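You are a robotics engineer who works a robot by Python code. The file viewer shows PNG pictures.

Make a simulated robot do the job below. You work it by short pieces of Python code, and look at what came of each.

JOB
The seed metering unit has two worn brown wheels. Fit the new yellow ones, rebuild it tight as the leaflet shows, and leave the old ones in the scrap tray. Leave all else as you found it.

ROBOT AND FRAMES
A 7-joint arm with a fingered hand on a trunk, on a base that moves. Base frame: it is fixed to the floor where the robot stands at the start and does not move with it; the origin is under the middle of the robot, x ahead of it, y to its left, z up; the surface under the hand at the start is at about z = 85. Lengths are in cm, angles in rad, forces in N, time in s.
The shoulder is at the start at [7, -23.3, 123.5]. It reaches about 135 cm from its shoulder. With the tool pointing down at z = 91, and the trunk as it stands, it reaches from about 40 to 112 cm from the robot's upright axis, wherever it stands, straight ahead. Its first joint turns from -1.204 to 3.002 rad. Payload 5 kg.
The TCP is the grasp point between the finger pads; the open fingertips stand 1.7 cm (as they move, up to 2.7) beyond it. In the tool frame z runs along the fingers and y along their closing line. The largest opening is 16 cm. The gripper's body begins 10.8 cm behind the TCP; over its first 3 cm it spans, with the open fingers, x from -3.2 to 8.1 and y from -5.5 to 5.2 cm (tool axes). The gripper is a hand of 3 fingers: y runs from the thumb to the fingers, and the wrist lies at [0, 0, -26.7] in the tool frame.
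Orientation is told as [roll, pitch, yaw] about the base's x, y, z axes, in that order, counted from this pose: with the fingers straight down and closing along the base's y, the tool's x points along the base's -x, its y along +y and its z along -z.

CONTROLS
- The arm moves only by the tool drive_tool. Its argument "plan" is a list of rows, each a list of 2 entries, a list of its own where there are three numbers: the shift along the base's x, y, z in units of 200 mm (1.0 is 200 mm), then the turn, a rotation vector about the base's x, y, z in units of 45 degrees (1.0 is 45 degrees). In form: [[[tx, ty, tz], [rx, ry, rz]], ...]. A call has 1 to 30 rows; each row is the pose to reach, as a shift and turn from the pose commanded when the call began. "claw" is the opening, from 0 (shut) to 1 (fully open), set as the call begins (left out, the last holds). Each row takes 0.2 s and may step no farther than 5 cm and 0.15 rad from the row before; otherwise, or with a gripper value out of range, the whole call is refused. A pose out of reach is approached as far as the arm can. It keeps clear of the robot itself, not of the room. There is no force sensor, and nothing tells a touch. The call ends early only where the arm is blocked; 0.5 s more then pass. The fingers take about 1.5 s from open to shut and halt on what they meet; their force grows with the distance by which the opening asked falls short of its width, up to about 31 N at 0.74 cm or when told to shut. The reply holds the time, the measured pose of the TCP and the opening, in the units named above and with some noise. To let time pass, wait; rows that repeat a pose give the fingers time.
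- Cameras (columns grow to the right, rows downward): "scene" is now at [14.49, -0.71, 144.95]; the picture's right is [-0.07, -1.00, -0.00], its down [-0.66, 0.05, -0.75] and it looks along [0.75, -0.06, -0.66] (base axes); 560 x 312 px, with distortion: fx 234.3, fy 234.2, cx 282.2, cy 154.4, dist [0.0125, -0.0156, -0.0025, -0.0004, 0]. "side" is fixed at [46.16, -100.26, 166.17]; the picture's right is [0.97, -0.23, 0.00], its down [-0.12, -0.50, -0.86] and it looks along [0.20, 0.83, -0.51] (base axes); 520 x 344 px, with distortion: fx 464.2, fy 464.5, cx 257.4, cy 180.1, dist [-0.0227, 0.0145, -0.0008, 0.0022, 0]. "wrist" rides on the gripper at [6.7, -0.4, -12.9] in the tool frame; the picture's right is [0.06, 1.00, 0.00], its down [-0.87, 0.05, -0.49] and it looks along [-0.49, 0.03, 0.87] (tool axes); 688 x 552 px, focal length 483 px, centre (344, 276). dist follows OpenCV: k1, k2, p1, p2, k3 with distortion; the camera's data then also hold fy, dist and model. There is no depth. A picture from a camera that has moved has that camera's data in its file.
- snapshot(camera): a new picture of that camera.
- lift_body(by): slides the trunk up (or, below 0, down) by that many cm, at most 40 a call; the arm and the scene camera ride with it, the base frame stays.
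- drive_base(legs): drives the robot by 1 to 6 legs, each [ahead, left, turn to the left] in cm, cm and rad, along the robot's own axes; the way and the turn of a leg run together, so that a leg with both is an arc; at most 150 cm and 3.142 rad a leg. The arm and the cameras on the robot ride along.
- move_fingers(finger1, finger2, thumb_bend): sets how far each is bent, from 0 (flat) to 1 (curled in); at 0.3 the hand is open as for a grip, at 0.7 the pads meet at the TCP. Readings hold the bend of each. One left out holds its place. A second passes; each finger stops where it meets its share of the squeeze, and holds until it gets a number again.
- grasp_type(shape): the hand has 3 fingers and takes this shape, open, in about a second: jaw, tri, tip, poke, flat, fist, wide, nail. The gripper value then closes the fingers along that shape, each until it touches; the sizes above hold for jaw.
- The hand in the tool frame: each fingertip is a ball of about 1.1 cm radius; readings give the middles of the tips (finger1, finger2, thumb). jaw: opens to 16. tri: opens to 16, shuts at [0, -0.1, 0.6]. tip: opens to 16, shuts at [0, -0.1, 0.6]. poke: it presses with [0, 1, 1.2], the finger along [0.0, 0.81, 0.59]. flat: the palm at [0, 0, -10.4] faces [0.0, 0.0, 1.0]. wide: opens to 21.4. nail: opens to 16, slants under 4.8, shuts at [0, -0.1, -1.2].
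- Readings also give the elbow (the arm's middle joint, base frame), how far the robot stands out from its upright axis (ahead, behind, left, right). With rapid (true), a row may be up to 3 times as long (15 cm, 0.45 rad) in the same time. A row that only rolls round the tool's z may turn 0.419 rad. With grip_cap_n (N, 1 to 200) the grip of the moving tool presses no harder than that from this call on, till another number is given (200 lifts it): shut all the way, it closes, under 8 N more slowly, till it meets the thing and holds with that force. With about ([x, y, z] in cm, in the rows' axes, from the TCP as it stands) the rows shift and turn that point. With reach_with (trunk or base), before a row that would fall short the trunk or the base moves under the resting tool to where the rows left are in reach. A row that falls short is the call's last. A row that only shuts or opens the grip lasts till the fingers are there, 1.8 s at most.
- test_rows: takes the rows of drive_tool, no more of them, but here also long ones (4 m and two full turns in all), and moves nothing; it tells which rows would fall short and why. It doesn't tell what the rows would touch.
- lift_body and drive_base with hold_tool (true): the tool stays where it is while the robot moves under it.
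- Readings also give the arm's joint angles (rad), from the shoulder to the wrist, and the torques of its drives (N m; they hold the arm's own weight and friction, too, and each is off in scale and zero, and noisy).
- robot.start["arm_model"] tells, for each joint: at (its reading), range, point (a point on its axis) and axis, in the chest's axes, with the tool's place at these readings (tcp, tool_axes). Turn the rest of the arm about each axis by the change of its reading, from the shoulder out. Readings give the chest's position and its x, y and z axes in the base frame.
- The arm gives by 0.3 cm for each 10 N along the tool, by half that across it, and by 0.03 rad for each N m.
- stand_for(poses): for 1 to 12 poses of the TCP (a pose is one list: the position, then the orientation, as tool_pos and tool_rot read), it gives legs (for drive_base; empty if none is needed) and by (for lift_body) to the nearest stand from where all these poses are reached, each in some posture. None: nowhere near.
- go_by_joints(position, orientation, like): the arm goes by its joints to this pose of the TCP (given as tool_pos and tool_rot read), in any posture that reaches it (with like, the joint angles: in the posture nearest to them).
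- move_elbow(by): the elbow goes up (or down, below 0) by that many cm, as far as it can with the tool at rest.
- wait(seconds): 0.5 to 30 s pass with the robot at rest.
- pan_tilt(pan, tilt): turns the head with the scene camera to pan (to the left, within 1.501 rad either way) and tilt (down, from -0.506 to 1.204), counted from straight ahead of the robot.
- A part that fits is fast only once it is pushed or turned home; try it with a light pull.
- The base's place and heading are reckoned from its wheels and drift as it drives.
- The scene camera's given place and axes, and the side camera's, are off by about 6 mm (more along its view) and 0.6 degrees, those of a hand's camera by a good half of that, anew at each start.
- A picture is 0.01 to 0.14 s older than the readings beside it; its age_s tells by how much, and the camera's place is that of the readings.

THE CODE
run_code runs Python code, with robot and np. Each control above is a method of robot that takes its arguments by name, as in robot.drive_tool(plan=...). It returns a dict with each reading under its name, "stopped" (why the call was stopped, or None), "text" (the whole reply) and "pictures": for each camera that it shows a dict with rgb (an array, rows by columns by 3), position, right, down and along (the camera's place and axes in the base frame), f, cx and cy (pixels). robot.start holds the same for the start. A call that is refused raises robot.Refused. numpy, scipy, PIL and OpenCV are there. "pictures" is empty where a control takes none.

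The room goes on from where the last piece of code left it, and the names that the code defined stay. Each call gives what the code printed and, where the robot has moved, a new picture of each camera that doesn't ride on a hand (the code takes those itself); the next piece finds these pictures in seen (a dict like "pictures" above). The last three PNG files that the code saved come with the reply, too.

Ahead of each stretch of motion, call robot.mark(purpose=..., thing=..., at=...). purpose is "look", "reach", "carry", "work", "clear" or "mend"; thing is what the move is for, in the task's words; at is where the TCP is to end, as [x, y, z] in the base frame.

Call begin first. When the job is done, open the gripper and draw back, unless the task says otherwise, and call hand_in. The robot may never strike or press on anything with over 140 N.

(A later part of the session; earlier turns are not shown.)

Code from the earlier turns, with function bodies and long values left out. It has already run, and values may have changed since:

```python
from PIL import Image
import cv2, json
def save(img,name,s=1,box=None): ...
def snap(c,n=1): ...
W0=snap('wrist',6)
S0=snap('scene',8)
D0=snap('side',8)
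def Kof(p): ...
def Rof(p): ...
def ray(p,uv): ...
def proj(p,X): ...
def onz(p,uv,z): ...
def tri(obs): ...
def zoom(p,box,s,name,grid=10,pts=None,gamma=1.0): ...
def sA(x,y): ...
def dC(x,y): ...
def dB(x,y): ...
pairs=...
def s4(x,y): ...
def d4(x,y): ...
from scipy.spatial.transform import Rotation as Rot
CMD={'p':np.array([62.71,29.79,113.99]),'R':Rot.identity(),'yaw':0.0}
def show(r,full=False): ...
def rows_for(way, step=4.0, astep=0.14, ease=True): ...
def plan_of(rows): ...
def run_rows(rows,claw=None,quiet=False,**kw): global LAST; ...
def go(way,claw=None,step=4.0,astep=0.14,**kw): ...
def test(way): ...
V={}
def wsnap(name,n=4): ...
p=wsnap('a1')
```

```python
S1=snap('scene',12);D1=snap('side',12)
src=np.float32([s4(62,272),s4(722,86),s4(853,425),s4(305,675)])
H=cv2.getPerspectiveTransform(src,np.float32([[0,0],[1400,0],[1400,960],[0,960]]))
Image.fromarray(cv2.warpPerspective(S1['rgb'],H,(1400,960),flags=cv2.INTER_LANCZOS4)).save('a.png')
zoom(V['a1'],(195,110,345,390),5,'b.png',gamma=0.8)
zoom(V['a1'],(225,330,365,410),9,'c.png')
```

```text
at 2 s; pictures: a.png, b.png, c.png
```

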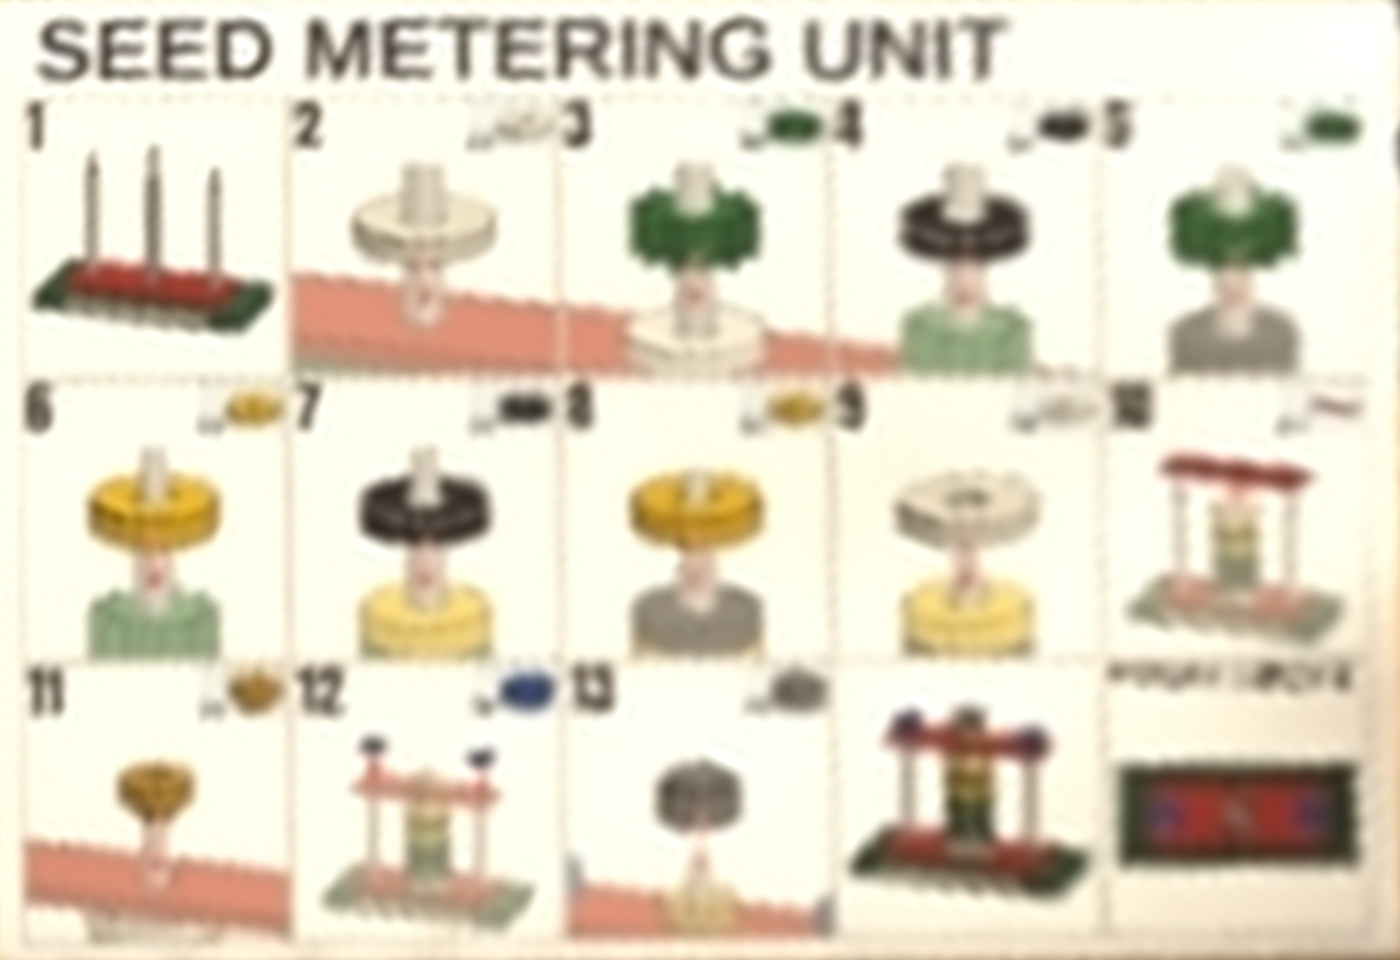

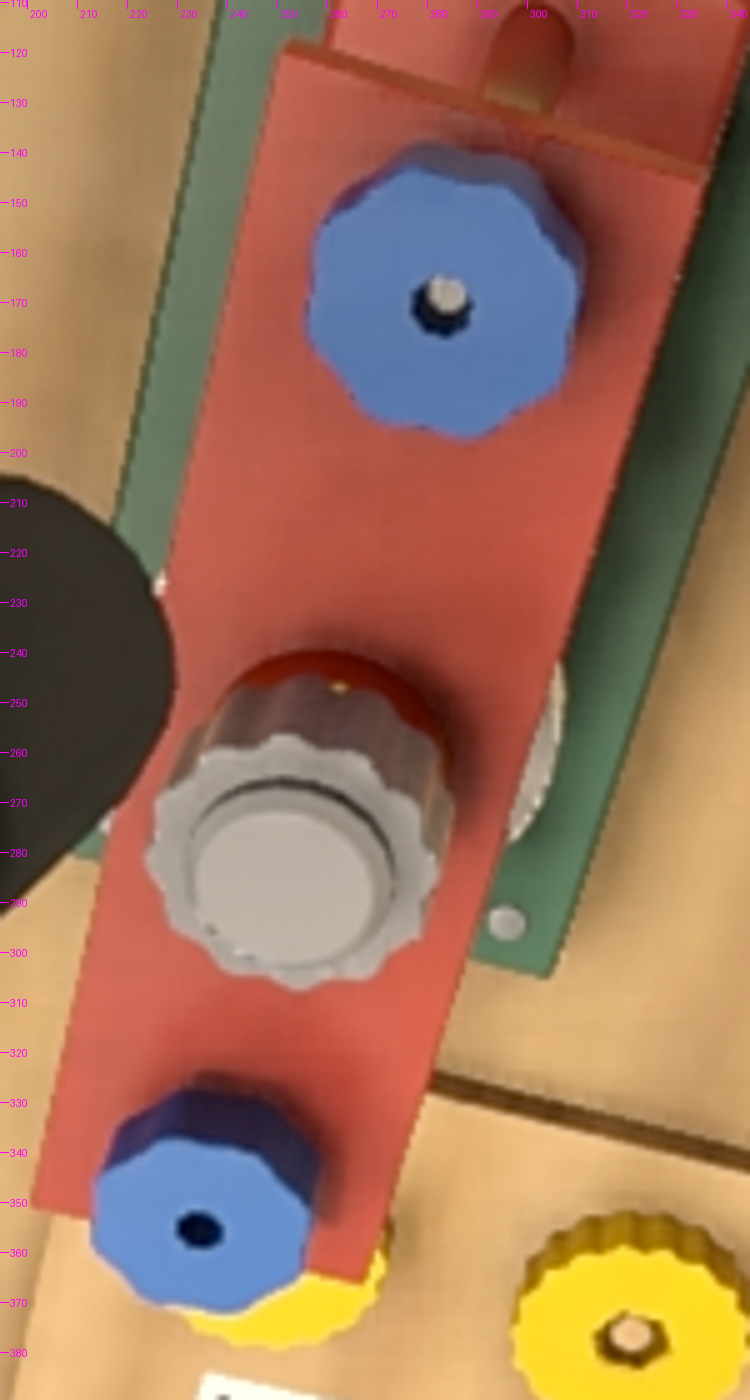

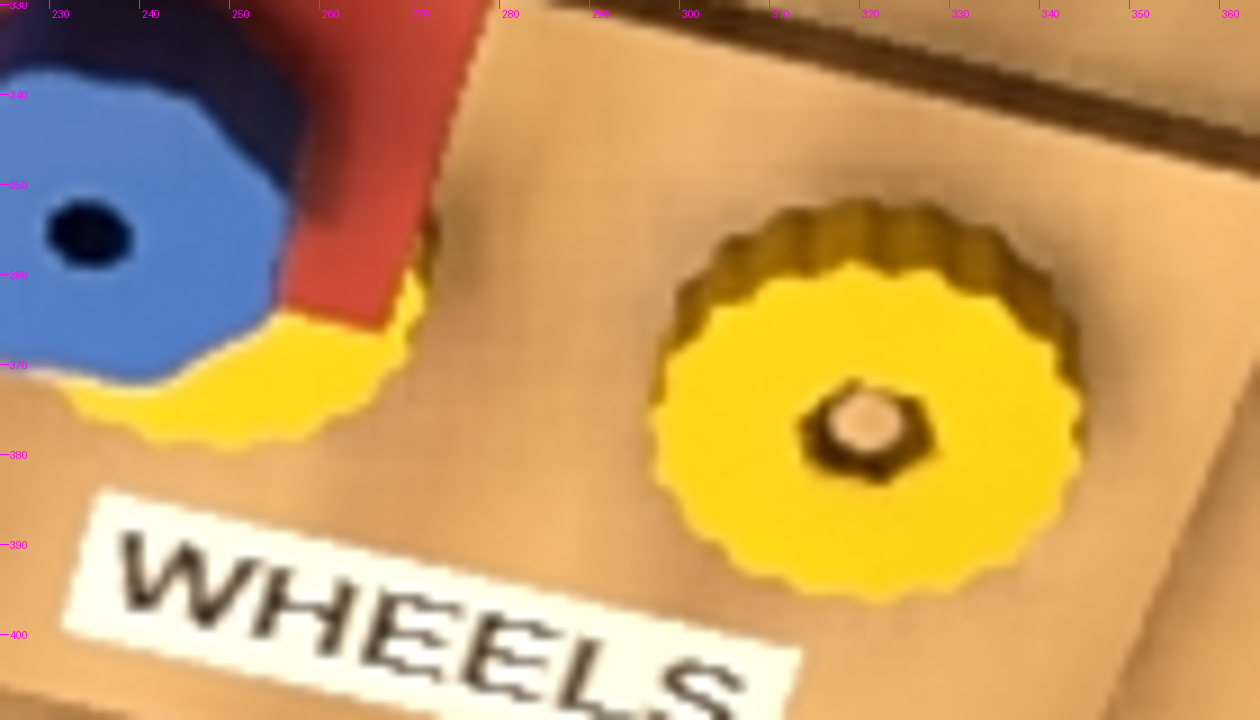

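```python
A=V['a1']
def bz(x,y,box=(195,110),s=5): return (box[0]+x/s-.5,box[1]+y/s-.5)
fa={'nutL':bz(442,306),'nutR':bz(199,1230),'cap':bz(285,888),'scrFL':(530/2-.5,113/2-.5),'plFL':bz(283,54),'plFR':bz(31,1206)}
for k,v in fa.items(): print(k,*tri([(S0,pairs[k][0]),(D0,pairs[k][1]),(A,v)]), onz(A,v,tri([(S0,pairs[k][0]),(D0,pairs[k][1])])[0][2]))
r=go([(69.6,-0.4,108.5,-1.15)],claw=0.34)
p=wsnap('a2');save(p['rgb'],'w.png',2)
```

```text
nutL [ 65.73   4.54 101.98] [0.53, 0.35, 0.49] [ 65.43   5.07 102.26]
nutR [ 74.35  -5.16 101.94] [0.39, 0.37, 0.36] [ 73.95  -4.58 102.21]
cap [ 70.04  -0.37 103.41] [0.5, 0.42, 0.38] [ 69.75   0.18 103.7 ]
scrFL [60.68  4.4  87.66] [0.55, 0.32, 0.55] [60.42  4.95 87.96]
plFL [ 62.96   4.19 100.3 ] [0.53, 0.43, 0.53] [ 62.64   4.71 100.54]
plFR [ 73.71  -7.87 100.22] [0.38, 0.5, 0.24] [ 73.43  -7.55 100.35]
t 3.8 pos [69.36, -0.34, 108.56] rot [0.0, 0.002, -1.146] w 5.34 stop None | cmd [ 69.6  -0.4 108.5] -1.15
   tips [[1.49, 3.59, 0.65], [-1.49, 3.68, 0.63], [0.04, -3.92, 0.48]] q [2.185, 0.351, -1.943, 1.878, -1.258, 0.501, 2.646]
at 4 s; pictures: scene, side, w.png
```

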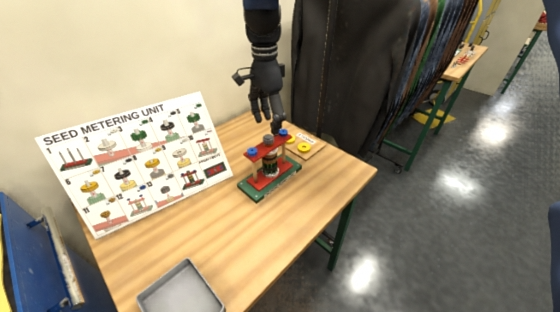

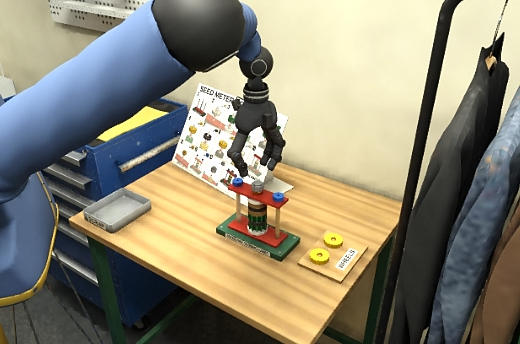

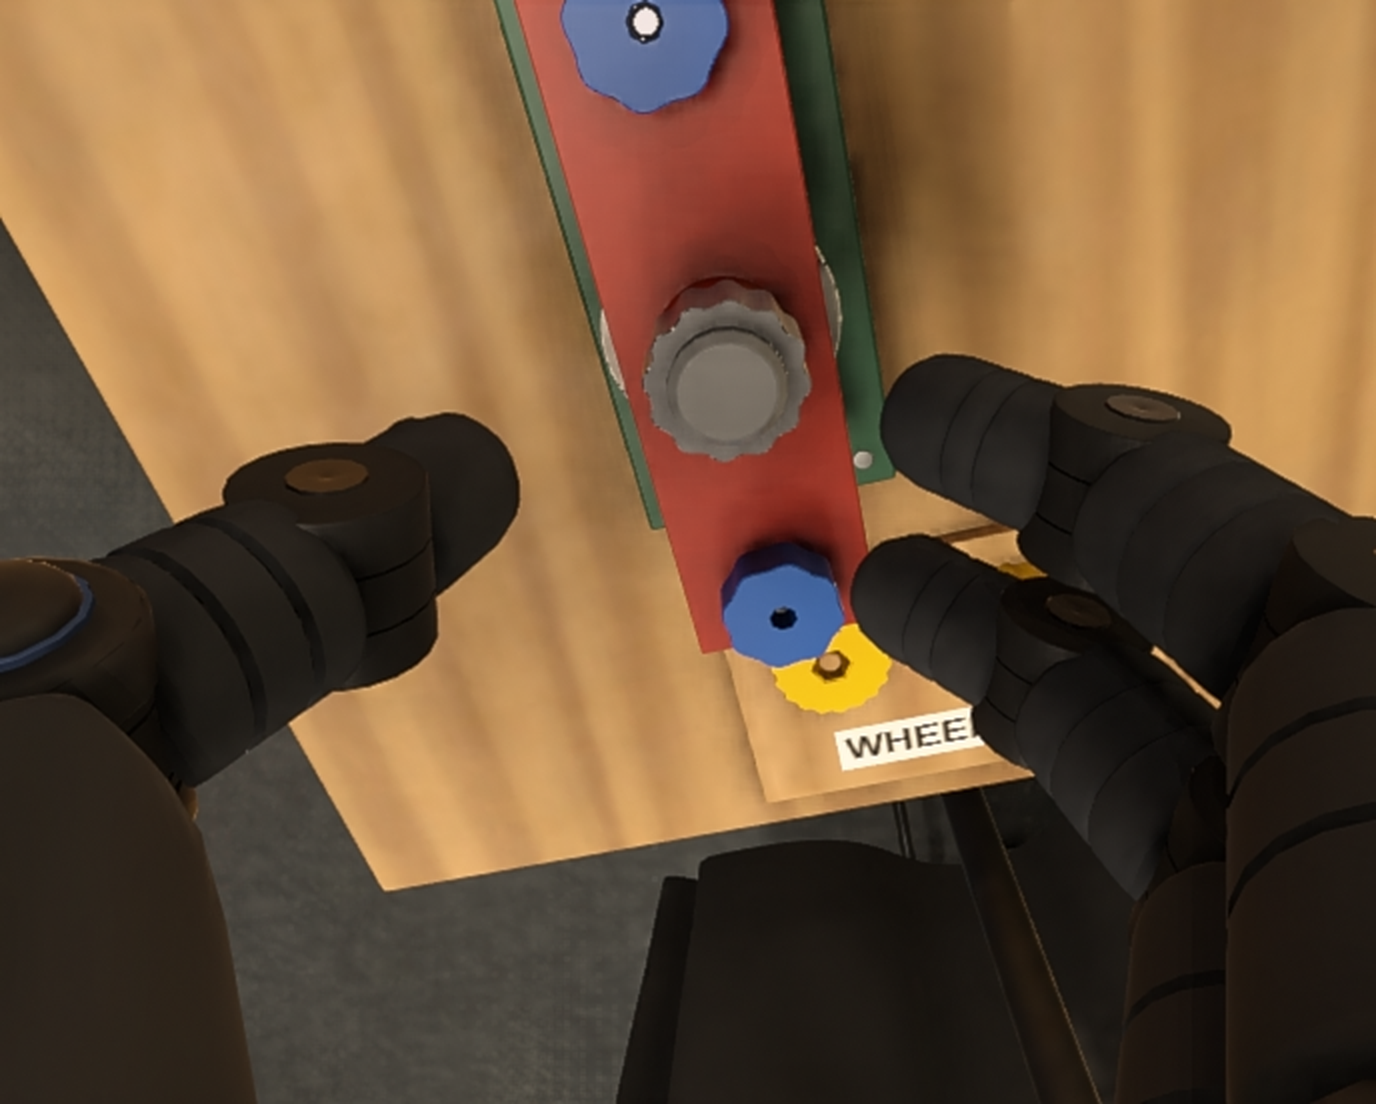

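```python
ps=[robot.snapshot(camera='wrist') for i in range(8)]
print(ps[0].keys())
np.set_printoptions(precision=4)
for q in ps: p=q['pictures']['wrist'];print(p['position'],p['right'],p['along'])
def toolR(rpy): return Rot.from_euler('xyz',rpy).as_matrix()@np.diag([-1.,1,-1])
p=robot.start
Rt=toolR(p['tool_rot']);print((W0['position']-np.array(p['tool_pos']))@Rt, Rof(W0)@Rt)
Rt=toolR(LAST['tool_rot']);B=V['a2'];print((B['position']-np.array(LAST['tool_pos']))@Rt, Rof(B)@Rt)
np.set_printoptions(precision=2)
CAMP=np.array([6.7,-0.4,-12.9]);CAMR=Rof(W0)@toolR(robot.start['tool_rot'])
def toolcam(): return dict(position=CAMP,right=CAMR[0],down=CAMR[1],along=CAMR[2],f=482.8,cx=344.,cy=276.)
def sphere_outline(cam,c,r,n=60):
    o=np.array(cam['position']);d=np.array(c)-o;L=np.linalg.norm(d);d/=L
    a=np.cross(d,[1,0,0]);a/=np.linalg.norm(a);b=np.cross(d,a);t=np.linspace(0,2*np.pi,n)
    s=r/L;v=d[None]*np.sqrt(1-s*s)+s*(np.cos(t)[:,None]*a+np.sin(t)[:,None]*b)
    return proj(cam,o+v*10)
pts=np.vstack([sphere_outline(toolcam(),c,1.1) for c in LAST['fingertips']])
zoom(B,(150,120,560,370),3.4,'a.png',pts=pts,grid=20,gamma=0.6)
zoom(B,(270,0,460,360),4,'b.png',grid=10,gamma=0.8)
```

```text
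dict_keys(['stopped', 'text', 'taken', 'pictures'])
[ 66.33   5.61 121.46] [ 0.8841  0.4671 -0.0015] [ 0.2275 -0.4335 -0.872 ]
[ 66.33   5.61 121.46] [ 0.8841  0.4671 -0.0015] [ 0.2275 -0.4335 -0.872 ]
[ 66.33   5.61 121.46] [ 0.8841  0.4671 -0.0015] [ 0.2275 -0.4335 -0.872 ]
[ 66.33   5.61 121.46] [ 0.8841  0.4671 -0.0015] [ 0.2275 -0.4335 -0.872 ]
[ 66.33   5.61 121.46] [ 0.8841  0.4671 -0.0015] [ 0.2275 -0.4335 -0.872 ]
[ 66.33   5.61 121.46] [ 0.8841  0.4671 -0.0015] [ 0.2275 -0.4335 -0.872 ]
[ 66.33   5.61 121.46] [ 0.8841  0.4671 -0.0015] [ 0.2275 -0.4335 -0.872 ]
[ 66.33   5.61 121.46] [ 0.8841  0.4671 -0.0015] [ 0.2275 -0.4335 -0.872 ]
[  6.6804  -0.3804 -12.9204] [[ 0.0627  0.998   0.0011]
 [-0.8698  0.0551 -0.4903]
 [-0.4894  0.0298  0.8715]]
[  6.6957  -0.3085 -12.8866] [[ 0.0612  0.9981  0.0016]
 [-0.8693  0.0541 -0.4913]
 [-0.4904  0.0286  0.871 ]]
at 4 s; pictures: a.png, b.png
```

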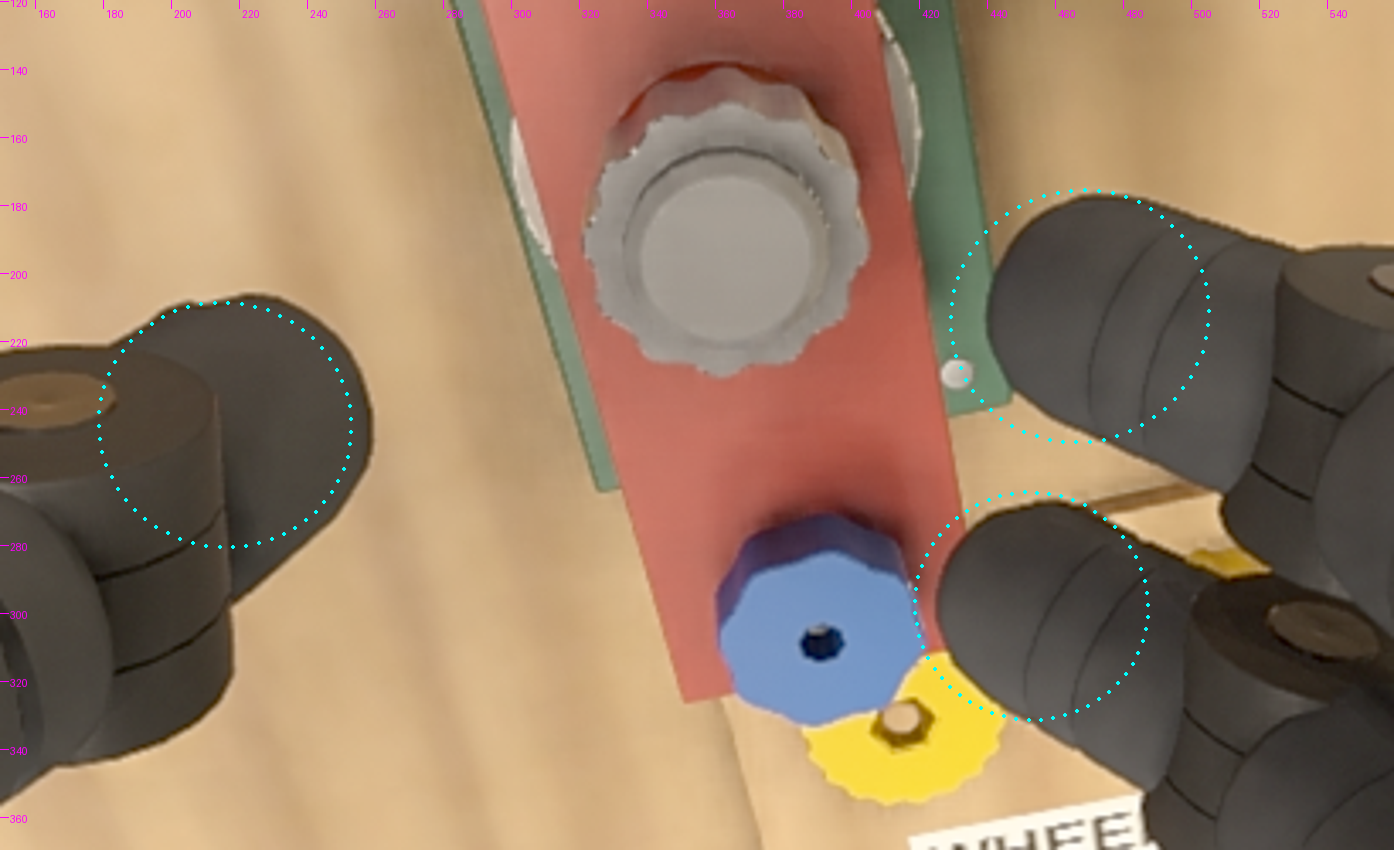

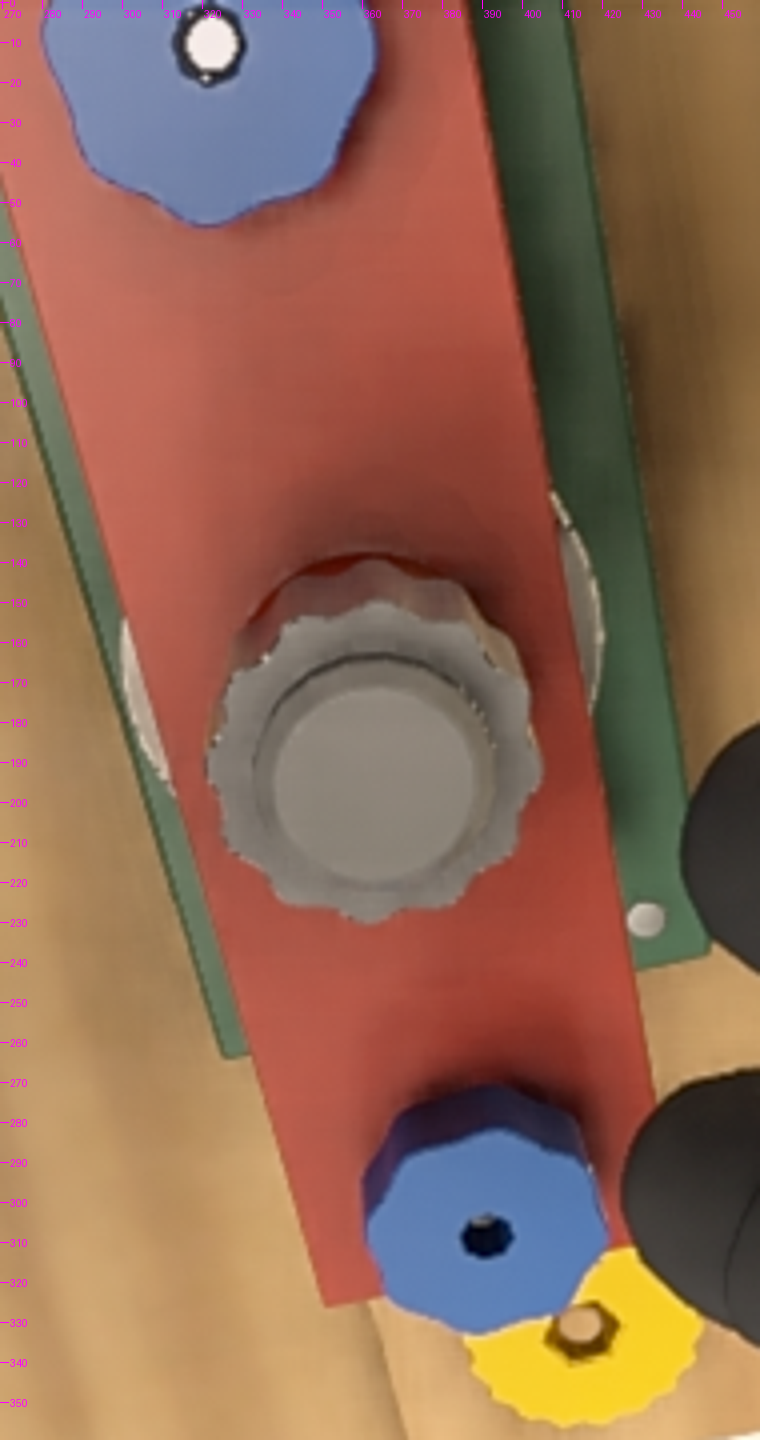

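```python
from scipy.optimize import least_squares
MNT=[]
def add_mnt(p,r):
    Rt=toolR(r['tool_rot']);MNT.append(((p['position']-np.array(r['tool_pos']))@Rt,Rof(p)@Rt))
add_mnt(W0,robot.start);add_mnt(B,LAST)
add_mnt(A,dict(tool_pos=[66.31,8.18,113.99],tool_rot=[0.001,0.001,-0.6]))
def upd_mnt():
    global CAMP,CAMR
    CAMP=np.mean([m[0] for m in MNT],0);u,s,vt=np.linalg.svd(np.mean([m[1] for m in MNT],0));CAMR=u@vt
upd_mnt();print(CAMP,[m[0] for m in MNT])
def tool_of(p):
    Rt=Rof(p).T@CAMR; return p['position']-Rt@CAMP,Rt
def corr(p,e):
    q=dict(p);R=Rof(p);q['position']=p['position']+R.T@e[:3];R2=Rot.from_rotvec(e[3:6]).as_matrix()@R
    q['right'],q['down'],q['along']=R2;return q
def b2(x,y): return bz(x,y,(270,0),4)
OBS=[('a1','nutL',bz(441.5,306)),('a1','nutR',bz(199,1230)),('a1','cap',bz(285,888)),('a1','plFR',bz(31,1206)),('a1','plBR',bz(362,1283)),('a1','scrBR',bz(506,923)),('a1','baseBR',bz(551,977)),
('a1','plFL',bz(283,54)),('a1','scrFL',(530/2-.5,113/2-.5)),('a1','scrBL',(723/2-.5,177/2-.5)),('a1','board2',(393/2-.5,799/2-.5)),
('a2','nutL',b2(209,45)),('a2','nutR',b2(487,1236)),('a2','cap',b2(376.5,784)),('a2','plFR',b2(326,1307)),('a2','scrBR',b2(646,919)),('a2','baseBR',b2(711,953)),('a2','baseFR',b2(225,1057)),('a2','y1',b2(582,1330)),('a2','board2',(767/2-.5,801/2-.5)),
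('w0','scrFL',(141/1.5-.5,198/1.5-.5))]
OBS=OBS[:-1]+[('w0','scrBL',(141/1.5-.5,198/1.5-.5)),('w0','scrFL',(16/1.5-.5,74/1.5-.5))]
V['w0']=W0
FIX=[]
for k in['nutL','nutR','cap','scrFL','scrFR','y1','plFL','plFR','board2','baseFR']:
    FIX+= [('S',k,pairs[k][0]),('D',k,pairs[k][1])]
FIX+=[('D','scrBR',dC(846,694))]
TIPOBS=[]
def bundle(verbose=True,cs=0.0):
    global EW,ES,ED,PT
    names=sorted({o[1] for o in OBS+FIX})
    cams={'S':S0,'D':D0}
    X0=[]
    for n in names:
        ob=[(V[v],uv) for v,k,uv in OBS if k==n]+[(cams[v],uv) for v,k,uv in FIX if k==n]
        X0.append(tri(ob)[0] if len(ob)>1 else onz(ob[0][0],ob[0][1],100))
    ix={n:i for i,n in enumerate(names)}
    def f(x):
        ew,es,ed=x[:6],x[6:12],x[12:18];X=x[18:].reshape(-1,3);res=[]
        cc={v:corr(V[v],ew) for v in {o[0] for o in OBS}}
        for v,k,uv in OBS: res+=list((proj(cc[v],X[ix[k]])[0]-uv)/0.5)
        c2={'S':corr(S0,es),'D':corr(D0,ed)}
        for v,k,uv in FIX: res+=list((proj(c2[v],X[ix[k]])[0]-uv)/0.5)
        tc=corr(toolcam(),ew)
        for c,uv,s in TIPOBS: res+=list((proj(tc,c)[0]-uv)/s)
        res+=list(ew/[.25,.25,.3,.005,.005,.005])+list(es/[.5,.5,.8,.01,.01,.01])+list(ed/[.5,.5,.8,.01,.01,.01])
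        return np.array(res)
    s=least_squares(f,np.r_[np.zeros(18),np.ravel(X0)],loss='soft_l1',f_scale=2)
    EW,ES,ED=s.x[:6],s.x[6:12],s.x[12:18];PT={n:s.x[18:].reshape(-1,3)[i] for n,i in ix.items()}
    sd=np.sqrt(np.diag(np.linalg.pinv(s.jac.T@s.jac)))
    if verbose:
        print('EW',EW[:3],EW[3:]*1000,'sd',sd[:3],sd[3:6]*1000,'\nES',ES[:3],ES[3:]*1000,'ED',ED[:3],ED[3:]*1000)
        for n,i in ix.items(): print(n,PT[n],sd[18+3*i:21+3*i])
        rr=s.fun[:2*len(OBS)].reshape(-1,2)*.5
        print('rms',np.sqrt((rr**2).mean()),[(o[0],o[1],r.round(1).tolist()) for o,r in zip(OBS,rr) if np.abs(r).max()>0.8])
bundle()
tp=LAST['fingertips']
TIPOBS=[([1.5,3.65,0.64],(472,210.5),3),([-1.5,3.65,0.64],(458,298),3),([0.05,-3.88,0.5],(222.5,243),3)]
bundle()
print(tool_of(B))
```

```text
[  6.72  -0.33 -12.92] [array([  6.68,  -0.38, -12.92]), array([  6.7 ,  -0.31, -12.89]), array([  6.77,  -0.31, -12.94])]
EW [0.01 0.24 0.37] [ 1.5  -0.63 -6.39] sd [0.12 0.18 0.29] [2.81 2.97 2.56] 
ES [-0.12  0.06 -1.37] [ 2.11  4.97 -0.4 ] ED [ 0.06  0.03 -0.64] [5.3  0.79 2.58]
baseBR [81.43 -5.31 86.16] [0.3  0.2  0.66]
baseFR [ 73.82 -11.78  86.38] [0.13 0.11 0.39]
board2 [ 85.83 -23.17  85.67] [0.21 0.17 0.4 ]
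cap [ 70.31  -0.23 103.  ] [0.11 0.09 0.34]
nutL [ 65.95   4.73 101.39] [0.08 0.08 0.34]
nutR [ 74.58  -5.12 101.51] [0.13 0.11 0.34]
plBR [ 95.12 -22.28  71.12] [0.22 0.2  0.17]
plFL [63.09  4.39 99.66] [0.08 0.08 0.35]
plFR [73.91 -7.97 99.86] [0.13 0.11 0.34]
scrBL [66.62  9.78 86.71] [0.09 0.1  0.35]
scrBR [79.58 -5.07 86.9 ] [0.15 0.11 0.4 ]
scrFL [60.85  4.66 86.58] [0.08 0.08 0.35]
scrFR [ 73.84 -10.17  86.86] [0.2  0.2  0.41]
y1 [ 83.53 -13.84  87.15] [0.18 0.13 0.39]
rms 0.1670957917905112 []
EW [-0.18  0.01  0.58] [ 1.63 -5.08 -6.81] sd [0.09 0.07 0.16] [2.33 2.87 1.86] 
ES [-0.09  0.15 -1.18] [4.03 6.19 0.71] ED [-0.06  0.05 -0.59] [6.42 1.   3.92]
baseBR [81.38 -5.25 85.84] [0.29 0.2  0.61]
baseFR [ 73.75 -11.68  86.12] [0.09 0.11 0.26]
board2 [ 85.78 -23.05  85.4 ] [0.15 0.17 0.27]
cap [ 70.15  -0.17 102.82] [0.08 0.07 0.21]
nutL [ 65.81   4.76 101.23] [0.06 0.05 0.21]
nutR [ 74.43  -5.04 101.3 ] [0.09 0.09 0.22]
plBR [ 70.47   1.91 110.67] [0.05 0.07 0.05]
plFL [62.97  4.41 99.47] [0.06 0.06 0.23]
plFR [73.77 -7.88 99.64] [0.09 0.1  0.22]
scrBL [66.54  9.82 86.43] [0.08 0.08 0.22]
scrBR [79.5  -4.97 86.66] [0.12 0.1  0.27]
scrFL [60.79  4.71 86.3 ] [0.06 0.07 0.2 ]
scrFR [ 73.75 -10.09  86.63] [0.17 0.19 0.3 ]
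y1 [ 83.47 -13.73  86.91] [0.13 0.13 0.27]
rms 0.20740319931537923 []
(array([ 69.39,  -0.35, 108.53]), array([[-0.41,  0.91, -0.  ],
       [ 0.91,  0.41,  0.  ],
       [ 0.  , -0.  , -1.  ]]))
at 4 s; pictures: none, as the robot has not moved
```

```python
OBS=[o for o in OBS if o[1]!='plBR']
def circ(c,r,n=48):
    t=np.linspace(0,2*np.pi,n,endpoint=False);return np.c_[c[0]+r*np.cos(t),c[1]+r*np.sin(t),np.full(n,c[2])]
def cw(n): return corr(V[n],EW)
def edge_z(p,uv,c,r):
    # height at which the ray through uv enters the cylinder of radius r about c
    o,v=ray(p,uv);d=o[:2]-np.array(c[:2]);a=v[:2]@v[:2];b=d@v[:2];cc=d@d-r*r
    t=(-b-np.sqrt(max(0,b*b-a*cc)))/a;return (o+t*v)[2]
a=cw('a1')
print('cap knurl top',edge_z(a,bz(292,735),PT['cap'],1.7),'bottom',edge_z(a,bz(330,672),PT['cap'],1.7),'flange bottom',edge_z(a,bz(325,650),PT['cap'],1.5))
print('nutR top',edge_z(a,bz(215,1138),PT['nutR'],1.5),'bottom',edge_z(a,bz(225,1088),PT['nutR'],1.5))
pts=np.vstack([circ([*PT['cap'][:2],102.2],1.7),circ([*PT['cap'][:2],100.5],1.7),circ(PT['nutR'],1.5),circ([*PT['nutR'][:2],99.8],1.5),circ(PT['nutL'],1.5)])
zoom(a,(195,110,345,390),5,'b.png',pts=proj(a,pts),gamma=0.8)
d=corr(D0,ED)
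for z in range(85,105): print(z,proj(d,[70.15-0.55,-0.17-2.44,z])[0],end='; ')
zoom(D0,(235,175,280,245),18,'c.png',grid=5)
```

```text
cap knurl top 102.35268469749471 bottom 100.68064049471536 flange bottom 99.70266870108591
nutR top 101.22490139829495 bottom 100.14012872089346
85 [257.24 241.52]; 86 [257.24 238.68]; 87 [257.25 235.81]; 88 [257.26 232.92]; 89 [257.27 230.01]; 90 [257.28 227.07]; 91 [257.28 224.11]; 92 [257.29 221.12]; 93 [257.3 218.1]; 94 [257.31 215.06]; 95 [257.32 212.  ]; 96 [257.33 208.91]; 97 [257.34 205.79]; 98 [257.35 202.64]; 99 [257.36 199.47]; 100 [257.37 196.27]; 101 [257.38 193.04]; 102 [257.39 189.79]; 103 [257.4 186.5]; 104 [257.41 183.19];
at 4 s; pictures: b.png, c.png
```

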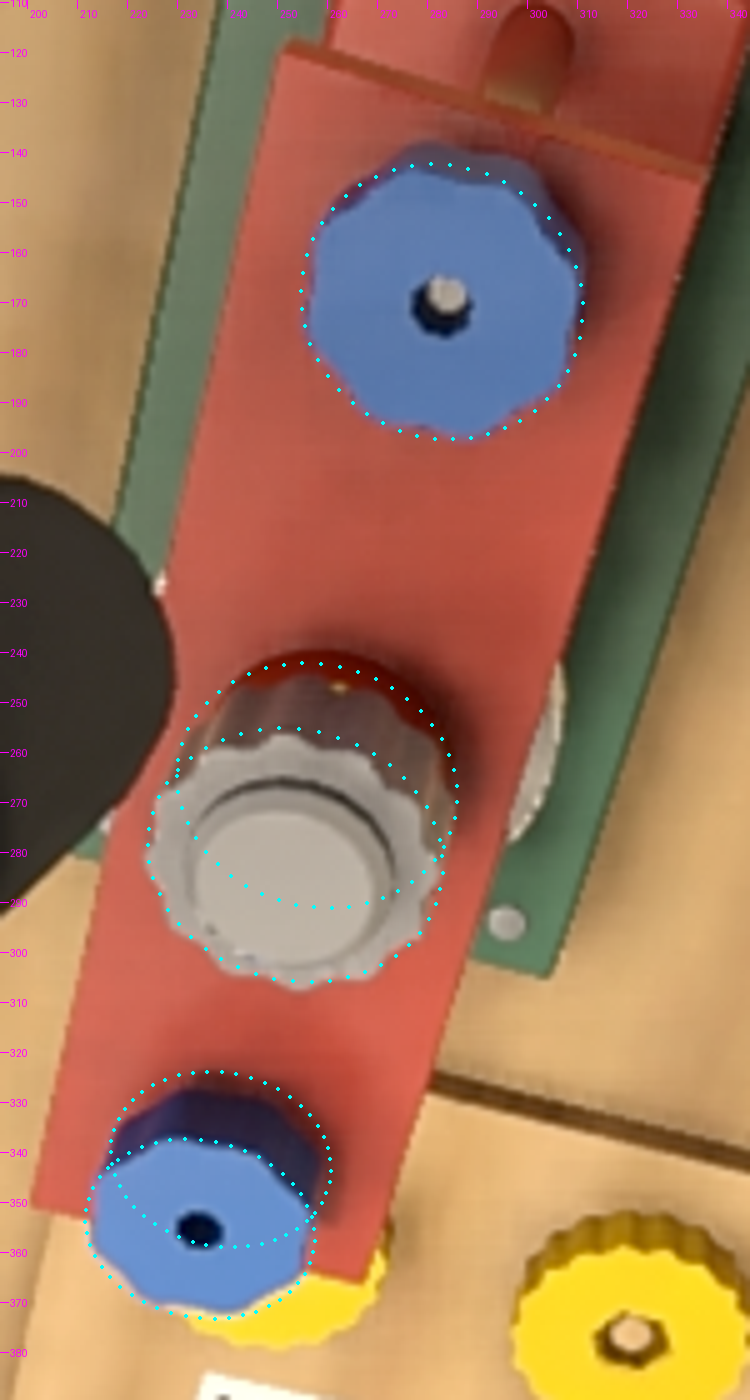

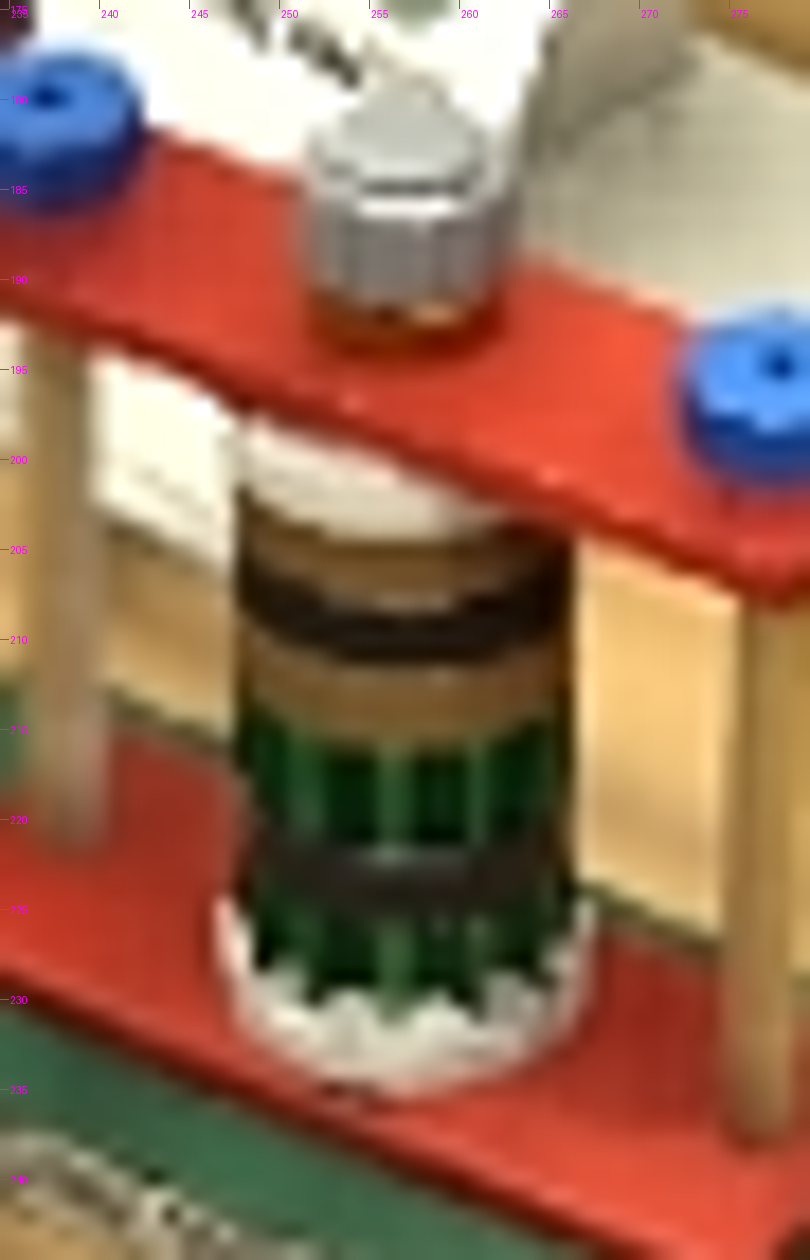

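```python
def here():
    p=robot.snapshot(camera='wrist')['pictures']['wrist'];t,R=tool_of(p)
    e=Rot.from_matrix(R@np.diag([-1.,1,-1])).as_euler('xyz');return t,e
t,e=here();OFF=t-CMD['p'];print(OFF,e)
CMD['p']=t.copy()   # from here on the commanded place is kept in true coordinates
C=PT['cap'][:2].copy()
r=go([(C[0],C[1],105,-1.3),(C[0],C[1],102.1,-1.35)],step=3)
print(here())
p=wsnap('a3');
tc=corr(toolcam(),EW)
zoom(p,(150,100,560,370),3.4,'a.png',pts=proj(cw('a3'),np.vstack([circ([*C,102.35],1.7),PT['cap'],PT['nutR']])),grid=20,gamma=0.6)
```

```text
[-0.21  0.05  0.03] [-0.    0.   -1.15]
t 5.4 pos [70.25, -0.16, 102.06] rot [0.001, 0.002, -1.347] w 5.36 stop None | cmd [ 70.15  -0.17 102.1 ] -1.35
   tips [[1.49, 3.59, 0.65], [-1.49, 3.68, 0.63], [0.04, -3.92, 0.48]] q [2.091, 0.347, -1.955, 1.885, -1.232, 0.398, 2.861]
(array([ 70.04,  -0.16, 102.19]), array([ 0.  ,  0.  , -1.35]))
at 5 s; pictures: scene, side, a.png
```

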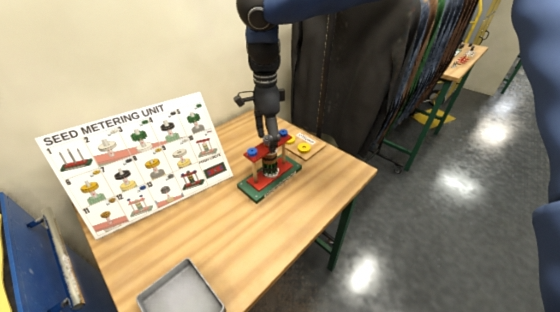

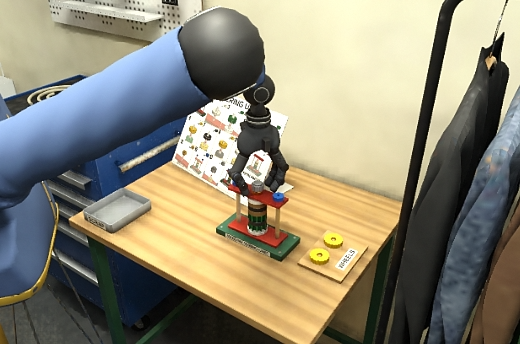

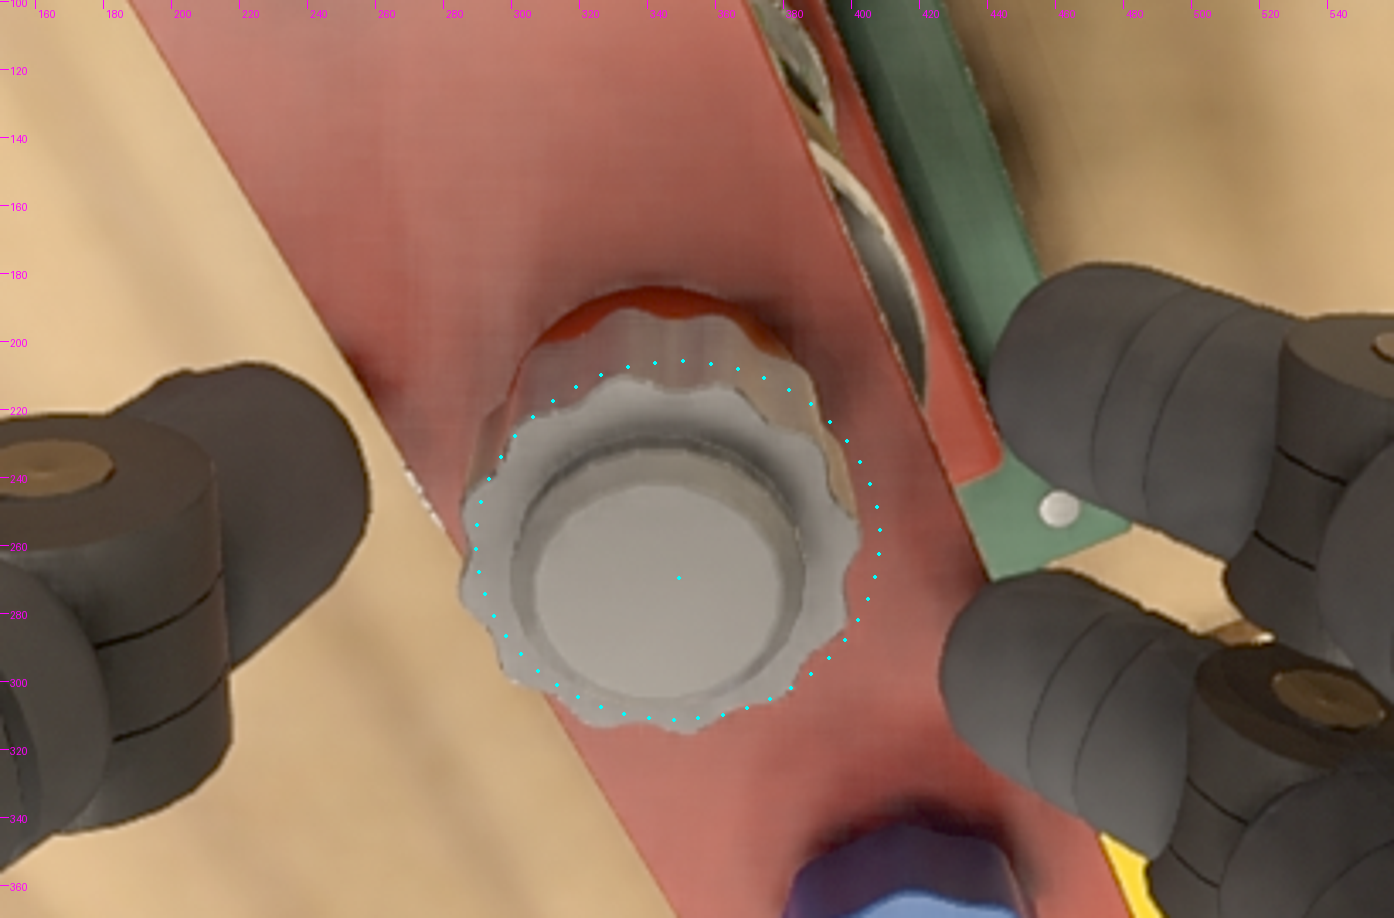

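```python
print(here(), V['a3']['position'])
p=wsnap('a3b');print(p['position'],tool_of(p)[0])
def b3(x,y): return bz(x,y,(150,100),3.4)
zoom(p,(250,150,520,450),4,'a.png',grid=20,gamma=0.7)
print(np.abs(p['rgb'].astype(int)-V['a3']['rgb']).mean())
```

```text
(array([ 70.04,  -0.16, 102.19]), array([ 0.  ,  0.  , -1.35])) [ 68.2    6.28 115.12]
[ 68.2    6.28 115.12] [ 70.04  -0.16 102.19]
2.4711628258060894
at 5 s; pictures: a.png
```

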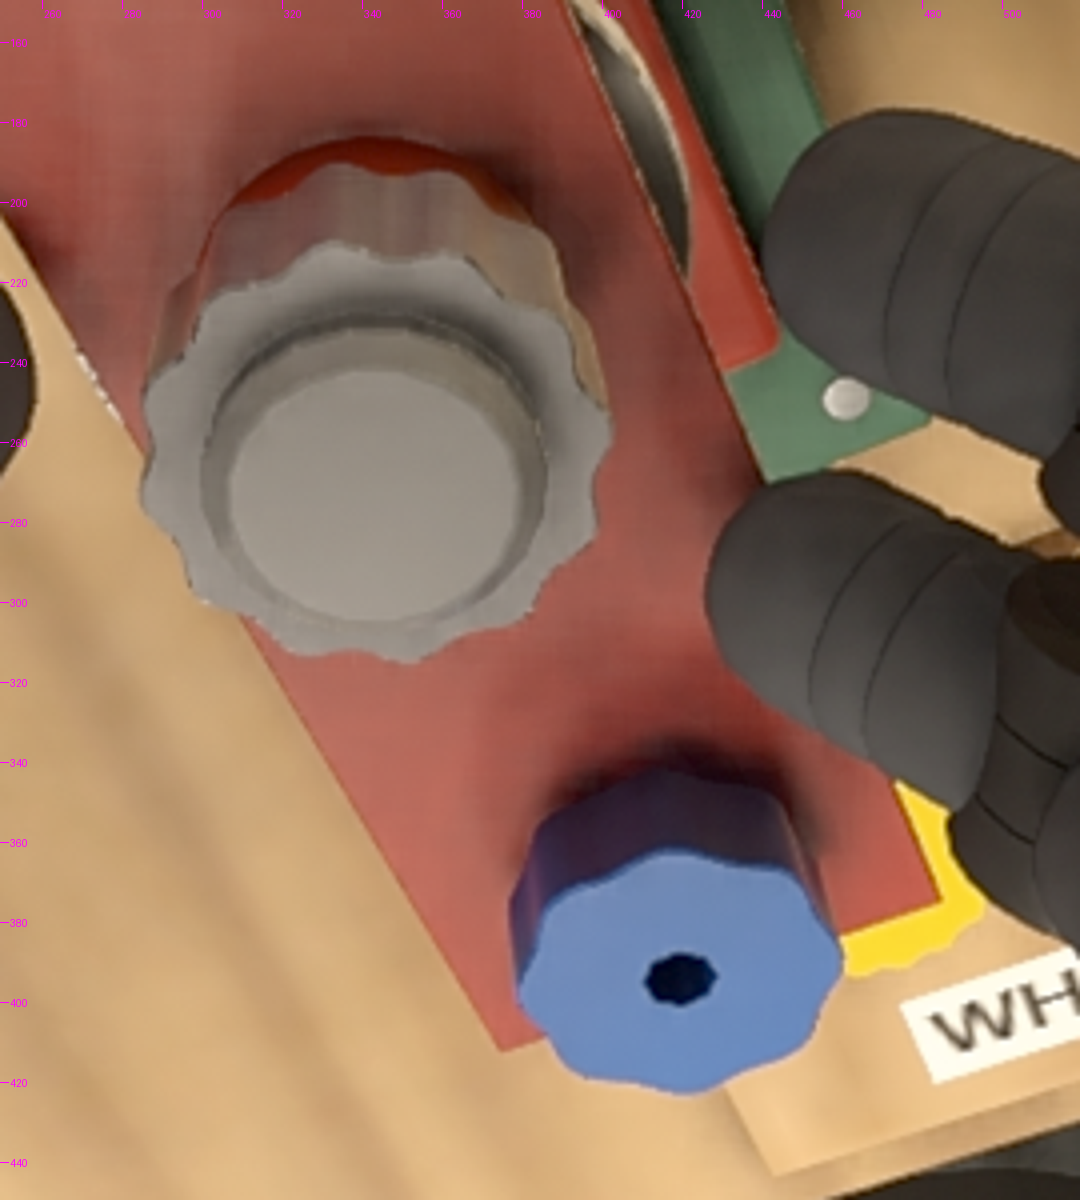

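```python
READ={'w0':robot.start,'a1':dict(tool_pos=[66.31,8.18,113.99],tool_rot=[0.001,0.001,-0.6]),'a2':dict(tool_pos=[69.36,-0.34,108.56],tool_rot=[0.0,0.002,-1.146]),'a3':LAST}
CMDS={'a1':np.array([66.5,8,114])+OFF,'a2':np.array([69.6,-0.4,108.5])+OFF,'a3':CMD['p'].copy(),'w0':np.array([62.71,29.79,113.99])+OFF}
add_mnt(V['a3'],LAST);upd_mnt();CAMP=np.array([6.7,-0.36,-12.9])
def cam_at(t,Rt,f=482.8):
    R=CAMR@Rt.T;return dict(position=t+Rt@CAMP,right=R[0],down=R[1],along=R[2],f=f,cx=344.,cy=276.)
def settle(name,r):
    # best guess of the tool pose of a view: mean of reading and camera data
    p=V[name]
    if 'raw' not in p: p['raw']={k:p[k] for k in('position','right','down','along')}
    t,R=tool_of(p['raw']);t=(t+np.array(r['tool_pos']))/2
    u,s,vt=np.linalg.svd(R+toolR(r['tool_rot']));R=u@vt
    p.update(cam_at(t,R));p['t']=t;p['Rt']=R
for n in READ: settle(n,READ[n]);print(n,V[n]['t'],V[n]['t']-CMDS[n])
_ws=wsnap
def wsnap(name,n=4):
    p=_ws(name,n);READ[name]=LAST;CMDS[name]=CMD['p'].copy();add_mnt(p,LAST);settle(name,LAST)
    e=Rot.from_matrix(p['Rt']@np.diag([-1.,1,-1])).as_euler('xyz')
    print(name,'tool',p['t'],'minus cmd',p['t']-CMD['p'],'rp mrad',e[:2]*1000,'dyaw',round((e[2]-CMD['yaw']+np.pi)%(2*np.pi)-np.pi,4));return p
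DV={}
def cw(n):
    q=corr(V[n],EW)
    if n in DV: q=corr(q,DV[n])
    return q
def bundle(verbose=True):
    global EW,ES,ED,PT,DV
    names=sorted({o[1] for o in OBS+FIX});views=sorted({o[0] for o in OBS})
    cams={'S':S0,'D':D0};X0=[]
    for n in names:
        ob=[(V[v],uv) for v,k,uv in OBS if k==n]+[(cams[v],uv) for v,k,uv in FIX if k==n]
        X0.append(tri(ob)[0] if len(ob)>1 else onz(ob[0][0],ob[0][1],95))
    ix={n:i for i,n in enumerate(names)};nv=len(views);o0=18+6*nv
    byv={v:([ix[k] for vv,k,uv in OBS if vv==v],np.array([uv for vv,k,uv in OBS if vv==v])) for v in views}
    byf={v:([ix[k] for vv,k,uv in FIX if vv==v],np.array([uv for vv,k,uv in FIX if vv==v])) for v in 'SD'}
    def f(x):
        ew,es,ed=x[:6],x[6:12],x[12:18];dv=x[18:o0].reshape(-1,6);X=x[o0:].reshape(-1,3);res=[]
        for j,v in enumerate(views):
            res.append(((proj(corr(corr(V[v],ew),dv[j]),X[byv[v][0]])-byv[v][1])/0.5).ravel())
        for v,c in(('S',corr(S0,es)),('D',corr(D0,ed))): res.append(((proj(c,X[byf[v][0]])-byf[v][1])/0.5).ravel())
        tc=corr(toolcam(),ew)
        for c,uv,s in TIPOBS: res.append((proj(tc,c)[0]-uv)/s)
        res+=[ew/[.25,.25,.3,.005,.005,.005],es/[.5,.5,.8,.01,.01,.01],ed/[.5,.5,.8,.01,.01,.01],(dv/[.055,.055,.055,.0012,.0012,.0012]).ravel()]
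        return np.concatenate(res)
    s=least_squares(f,np.r_[np.zeros(o0),np.ravel(X0)],loss='soft_l1',f_scale=2.5)
    EW,ES,ED=s.x[:6],s.x[6:12],s.x[12:18];PT={n:s.x[o0:].reshape(-1,3)[i] for n,i in ix.items()}
    DV={v:s.x[18+6*j:24+6*j] for j,v in enumerate(views)}
    sd=np.sqrt(np.diag(np.linalg.pinv(s.jac.T@s.jac)))
    if verbose:
        print('EW',EW[:3],EW[3:]*1000,'sd',sd[:3],sd[3:6]*1000,'\nES',ES[:3],ES[3:]*1000,'ED',ED[:3],ED[3:]*1000)
        for n,i in ix.items(): print(n,PT[n],sd[o0+3*i:o0+3+3*i])
        bad=[]
        for v,k,uv in OBS:
            r=proj(cw(v),PT[k])[0]-uv
            if np.abs(r).max()>0.9: bad.append((v,k,r.round(1).tolist()))
        print('bad',bad)
def b4(x,y): return bz(x,y,(250,150),4)
OBS+=[('a3','cap',b4(373,495)),('a3','nutR',b4(680,979)),('a3','plFR',b4(500,1052)),('a3','plBR',b4(942,902)),('a1','plBR',bz(362,1283)),('a3','scrBR',b4(846,398)),('a3','baseBR',b4(931,421)),('a3','board2',b4(777,1177))]
bundle()
robot.mark(purpose='work',thing='grey cap',at=[70.15,-0.17,102.1])
r=run_rows([(CMD['p'].copy(),CMD['yaw'])],claw=0.0)
show(r,True);p=wsnap('a4');zoom(p,(200,120,520,400),4,'a.png',grid=20,gamma=0.7)
```

```text
w0 [ 62.71  29.78 114.  ] [ 0.22 -0.06 -0.02]
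a1 [ 66.3    8.21 114.02] [ 0.01  0.16 -0.01]
a2 [ 69.38  -0.33 108.55] [-0.01  0.02  0.02]
a3 [ 70.15  -0.15 102.13] [0.01 0.02 0.03]
EW [-0.19  0.03  0.2 ] [-0.22 -2.04 -1.55] sd [0.07 0.07 0.15] [2.75 2.77 2.74] 
ES [-0.21 -0.07 -0.92] [ 2.82  7.4  -0.69] ED [-0.06 -0.    0.19] [2.1  3.4  2.56]
baseBR [80.74 -4.86 87.  ] [0.26 0.22 0.55]
baseFR [ 73.43 -11.38  86.88] [0.11 0.15 0.26]
board2 [ 85.4  -22.62  86.11] [0.17 0.21 0.26]
cap [ 69.9    0.02 103.41] [0.08 0.09 0.2 ]
nutL [ 65.6    4.87 101.83] [0.07 0.07 0.21]
nutR [ 74.16  -4.79 101.86] [0.1  0.12 0.2 ]
plBR [ 77.07  -4.55 100.16] [0.28 0.31 0.46]
plFL [ 62.79   4.53 100.14] [0.08 0.08 0.24]
plFR [ 73.49  -7.6  100.25] [0.1  0.13 0.2 ]
scrBL [66.21  9.86 87.39] [0.11 0.09 0.3 ]
scrBR [79.08 -4.72 87.4 ] [0.13 0.13 0.27]
scrFL [60.55  4.78 87.26] [0.09 0.09 0.27]
scrFR [73.45 -9.79 87.37] [0.18 0.21 0.3 ]
y1 [ 83.05 -13.38  87.6 ] [0.15 0.17 0.26]
bad []
t 7.3 pos [70.28, -0.17, 102.07] rot [0.001, 0.002, -1.347] w 2.84 stop None | cmd [ 70.15  -0.17 102.1 ] -1.35
   tips [[1.49, 2.24, 0.63], [-1.54, 1.84, 0.77], [-0.02, -2.97, 0.49]] q [2.091, 0.347, -1.955, 1.885, -1.232, 0.398, 2.861]
t 7.3 pos [70.28, -0.17, 102.07] rot [0.001, 0.002, -1.347] w 2.84 stop None | cmd [ 70.15  -0.17 102.1 ] -1.35
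   tips [[1.49, 2.24, 0.63], [-1.54, 1.84, 0.77], [-0.02, -2.97, 0.49]] q [2.091, 0.347, -1.955, 1.885, -1.232, 0.398, 2.861]
   tq [49.5, 1.0, 15.79, -7.3, -0.19, 0.11, -0.94] chest [0.65, -0.25, 123.51] elbow [54.56, -39.05, 149.19]
a4 tool [ 70.18  -0.16 102.14] minus cmd [0.03 0.01 0.04] rp mrad [2.06 2.19] dyaw 0.0027
at 7 s; pictures: scene, side, a.png
```

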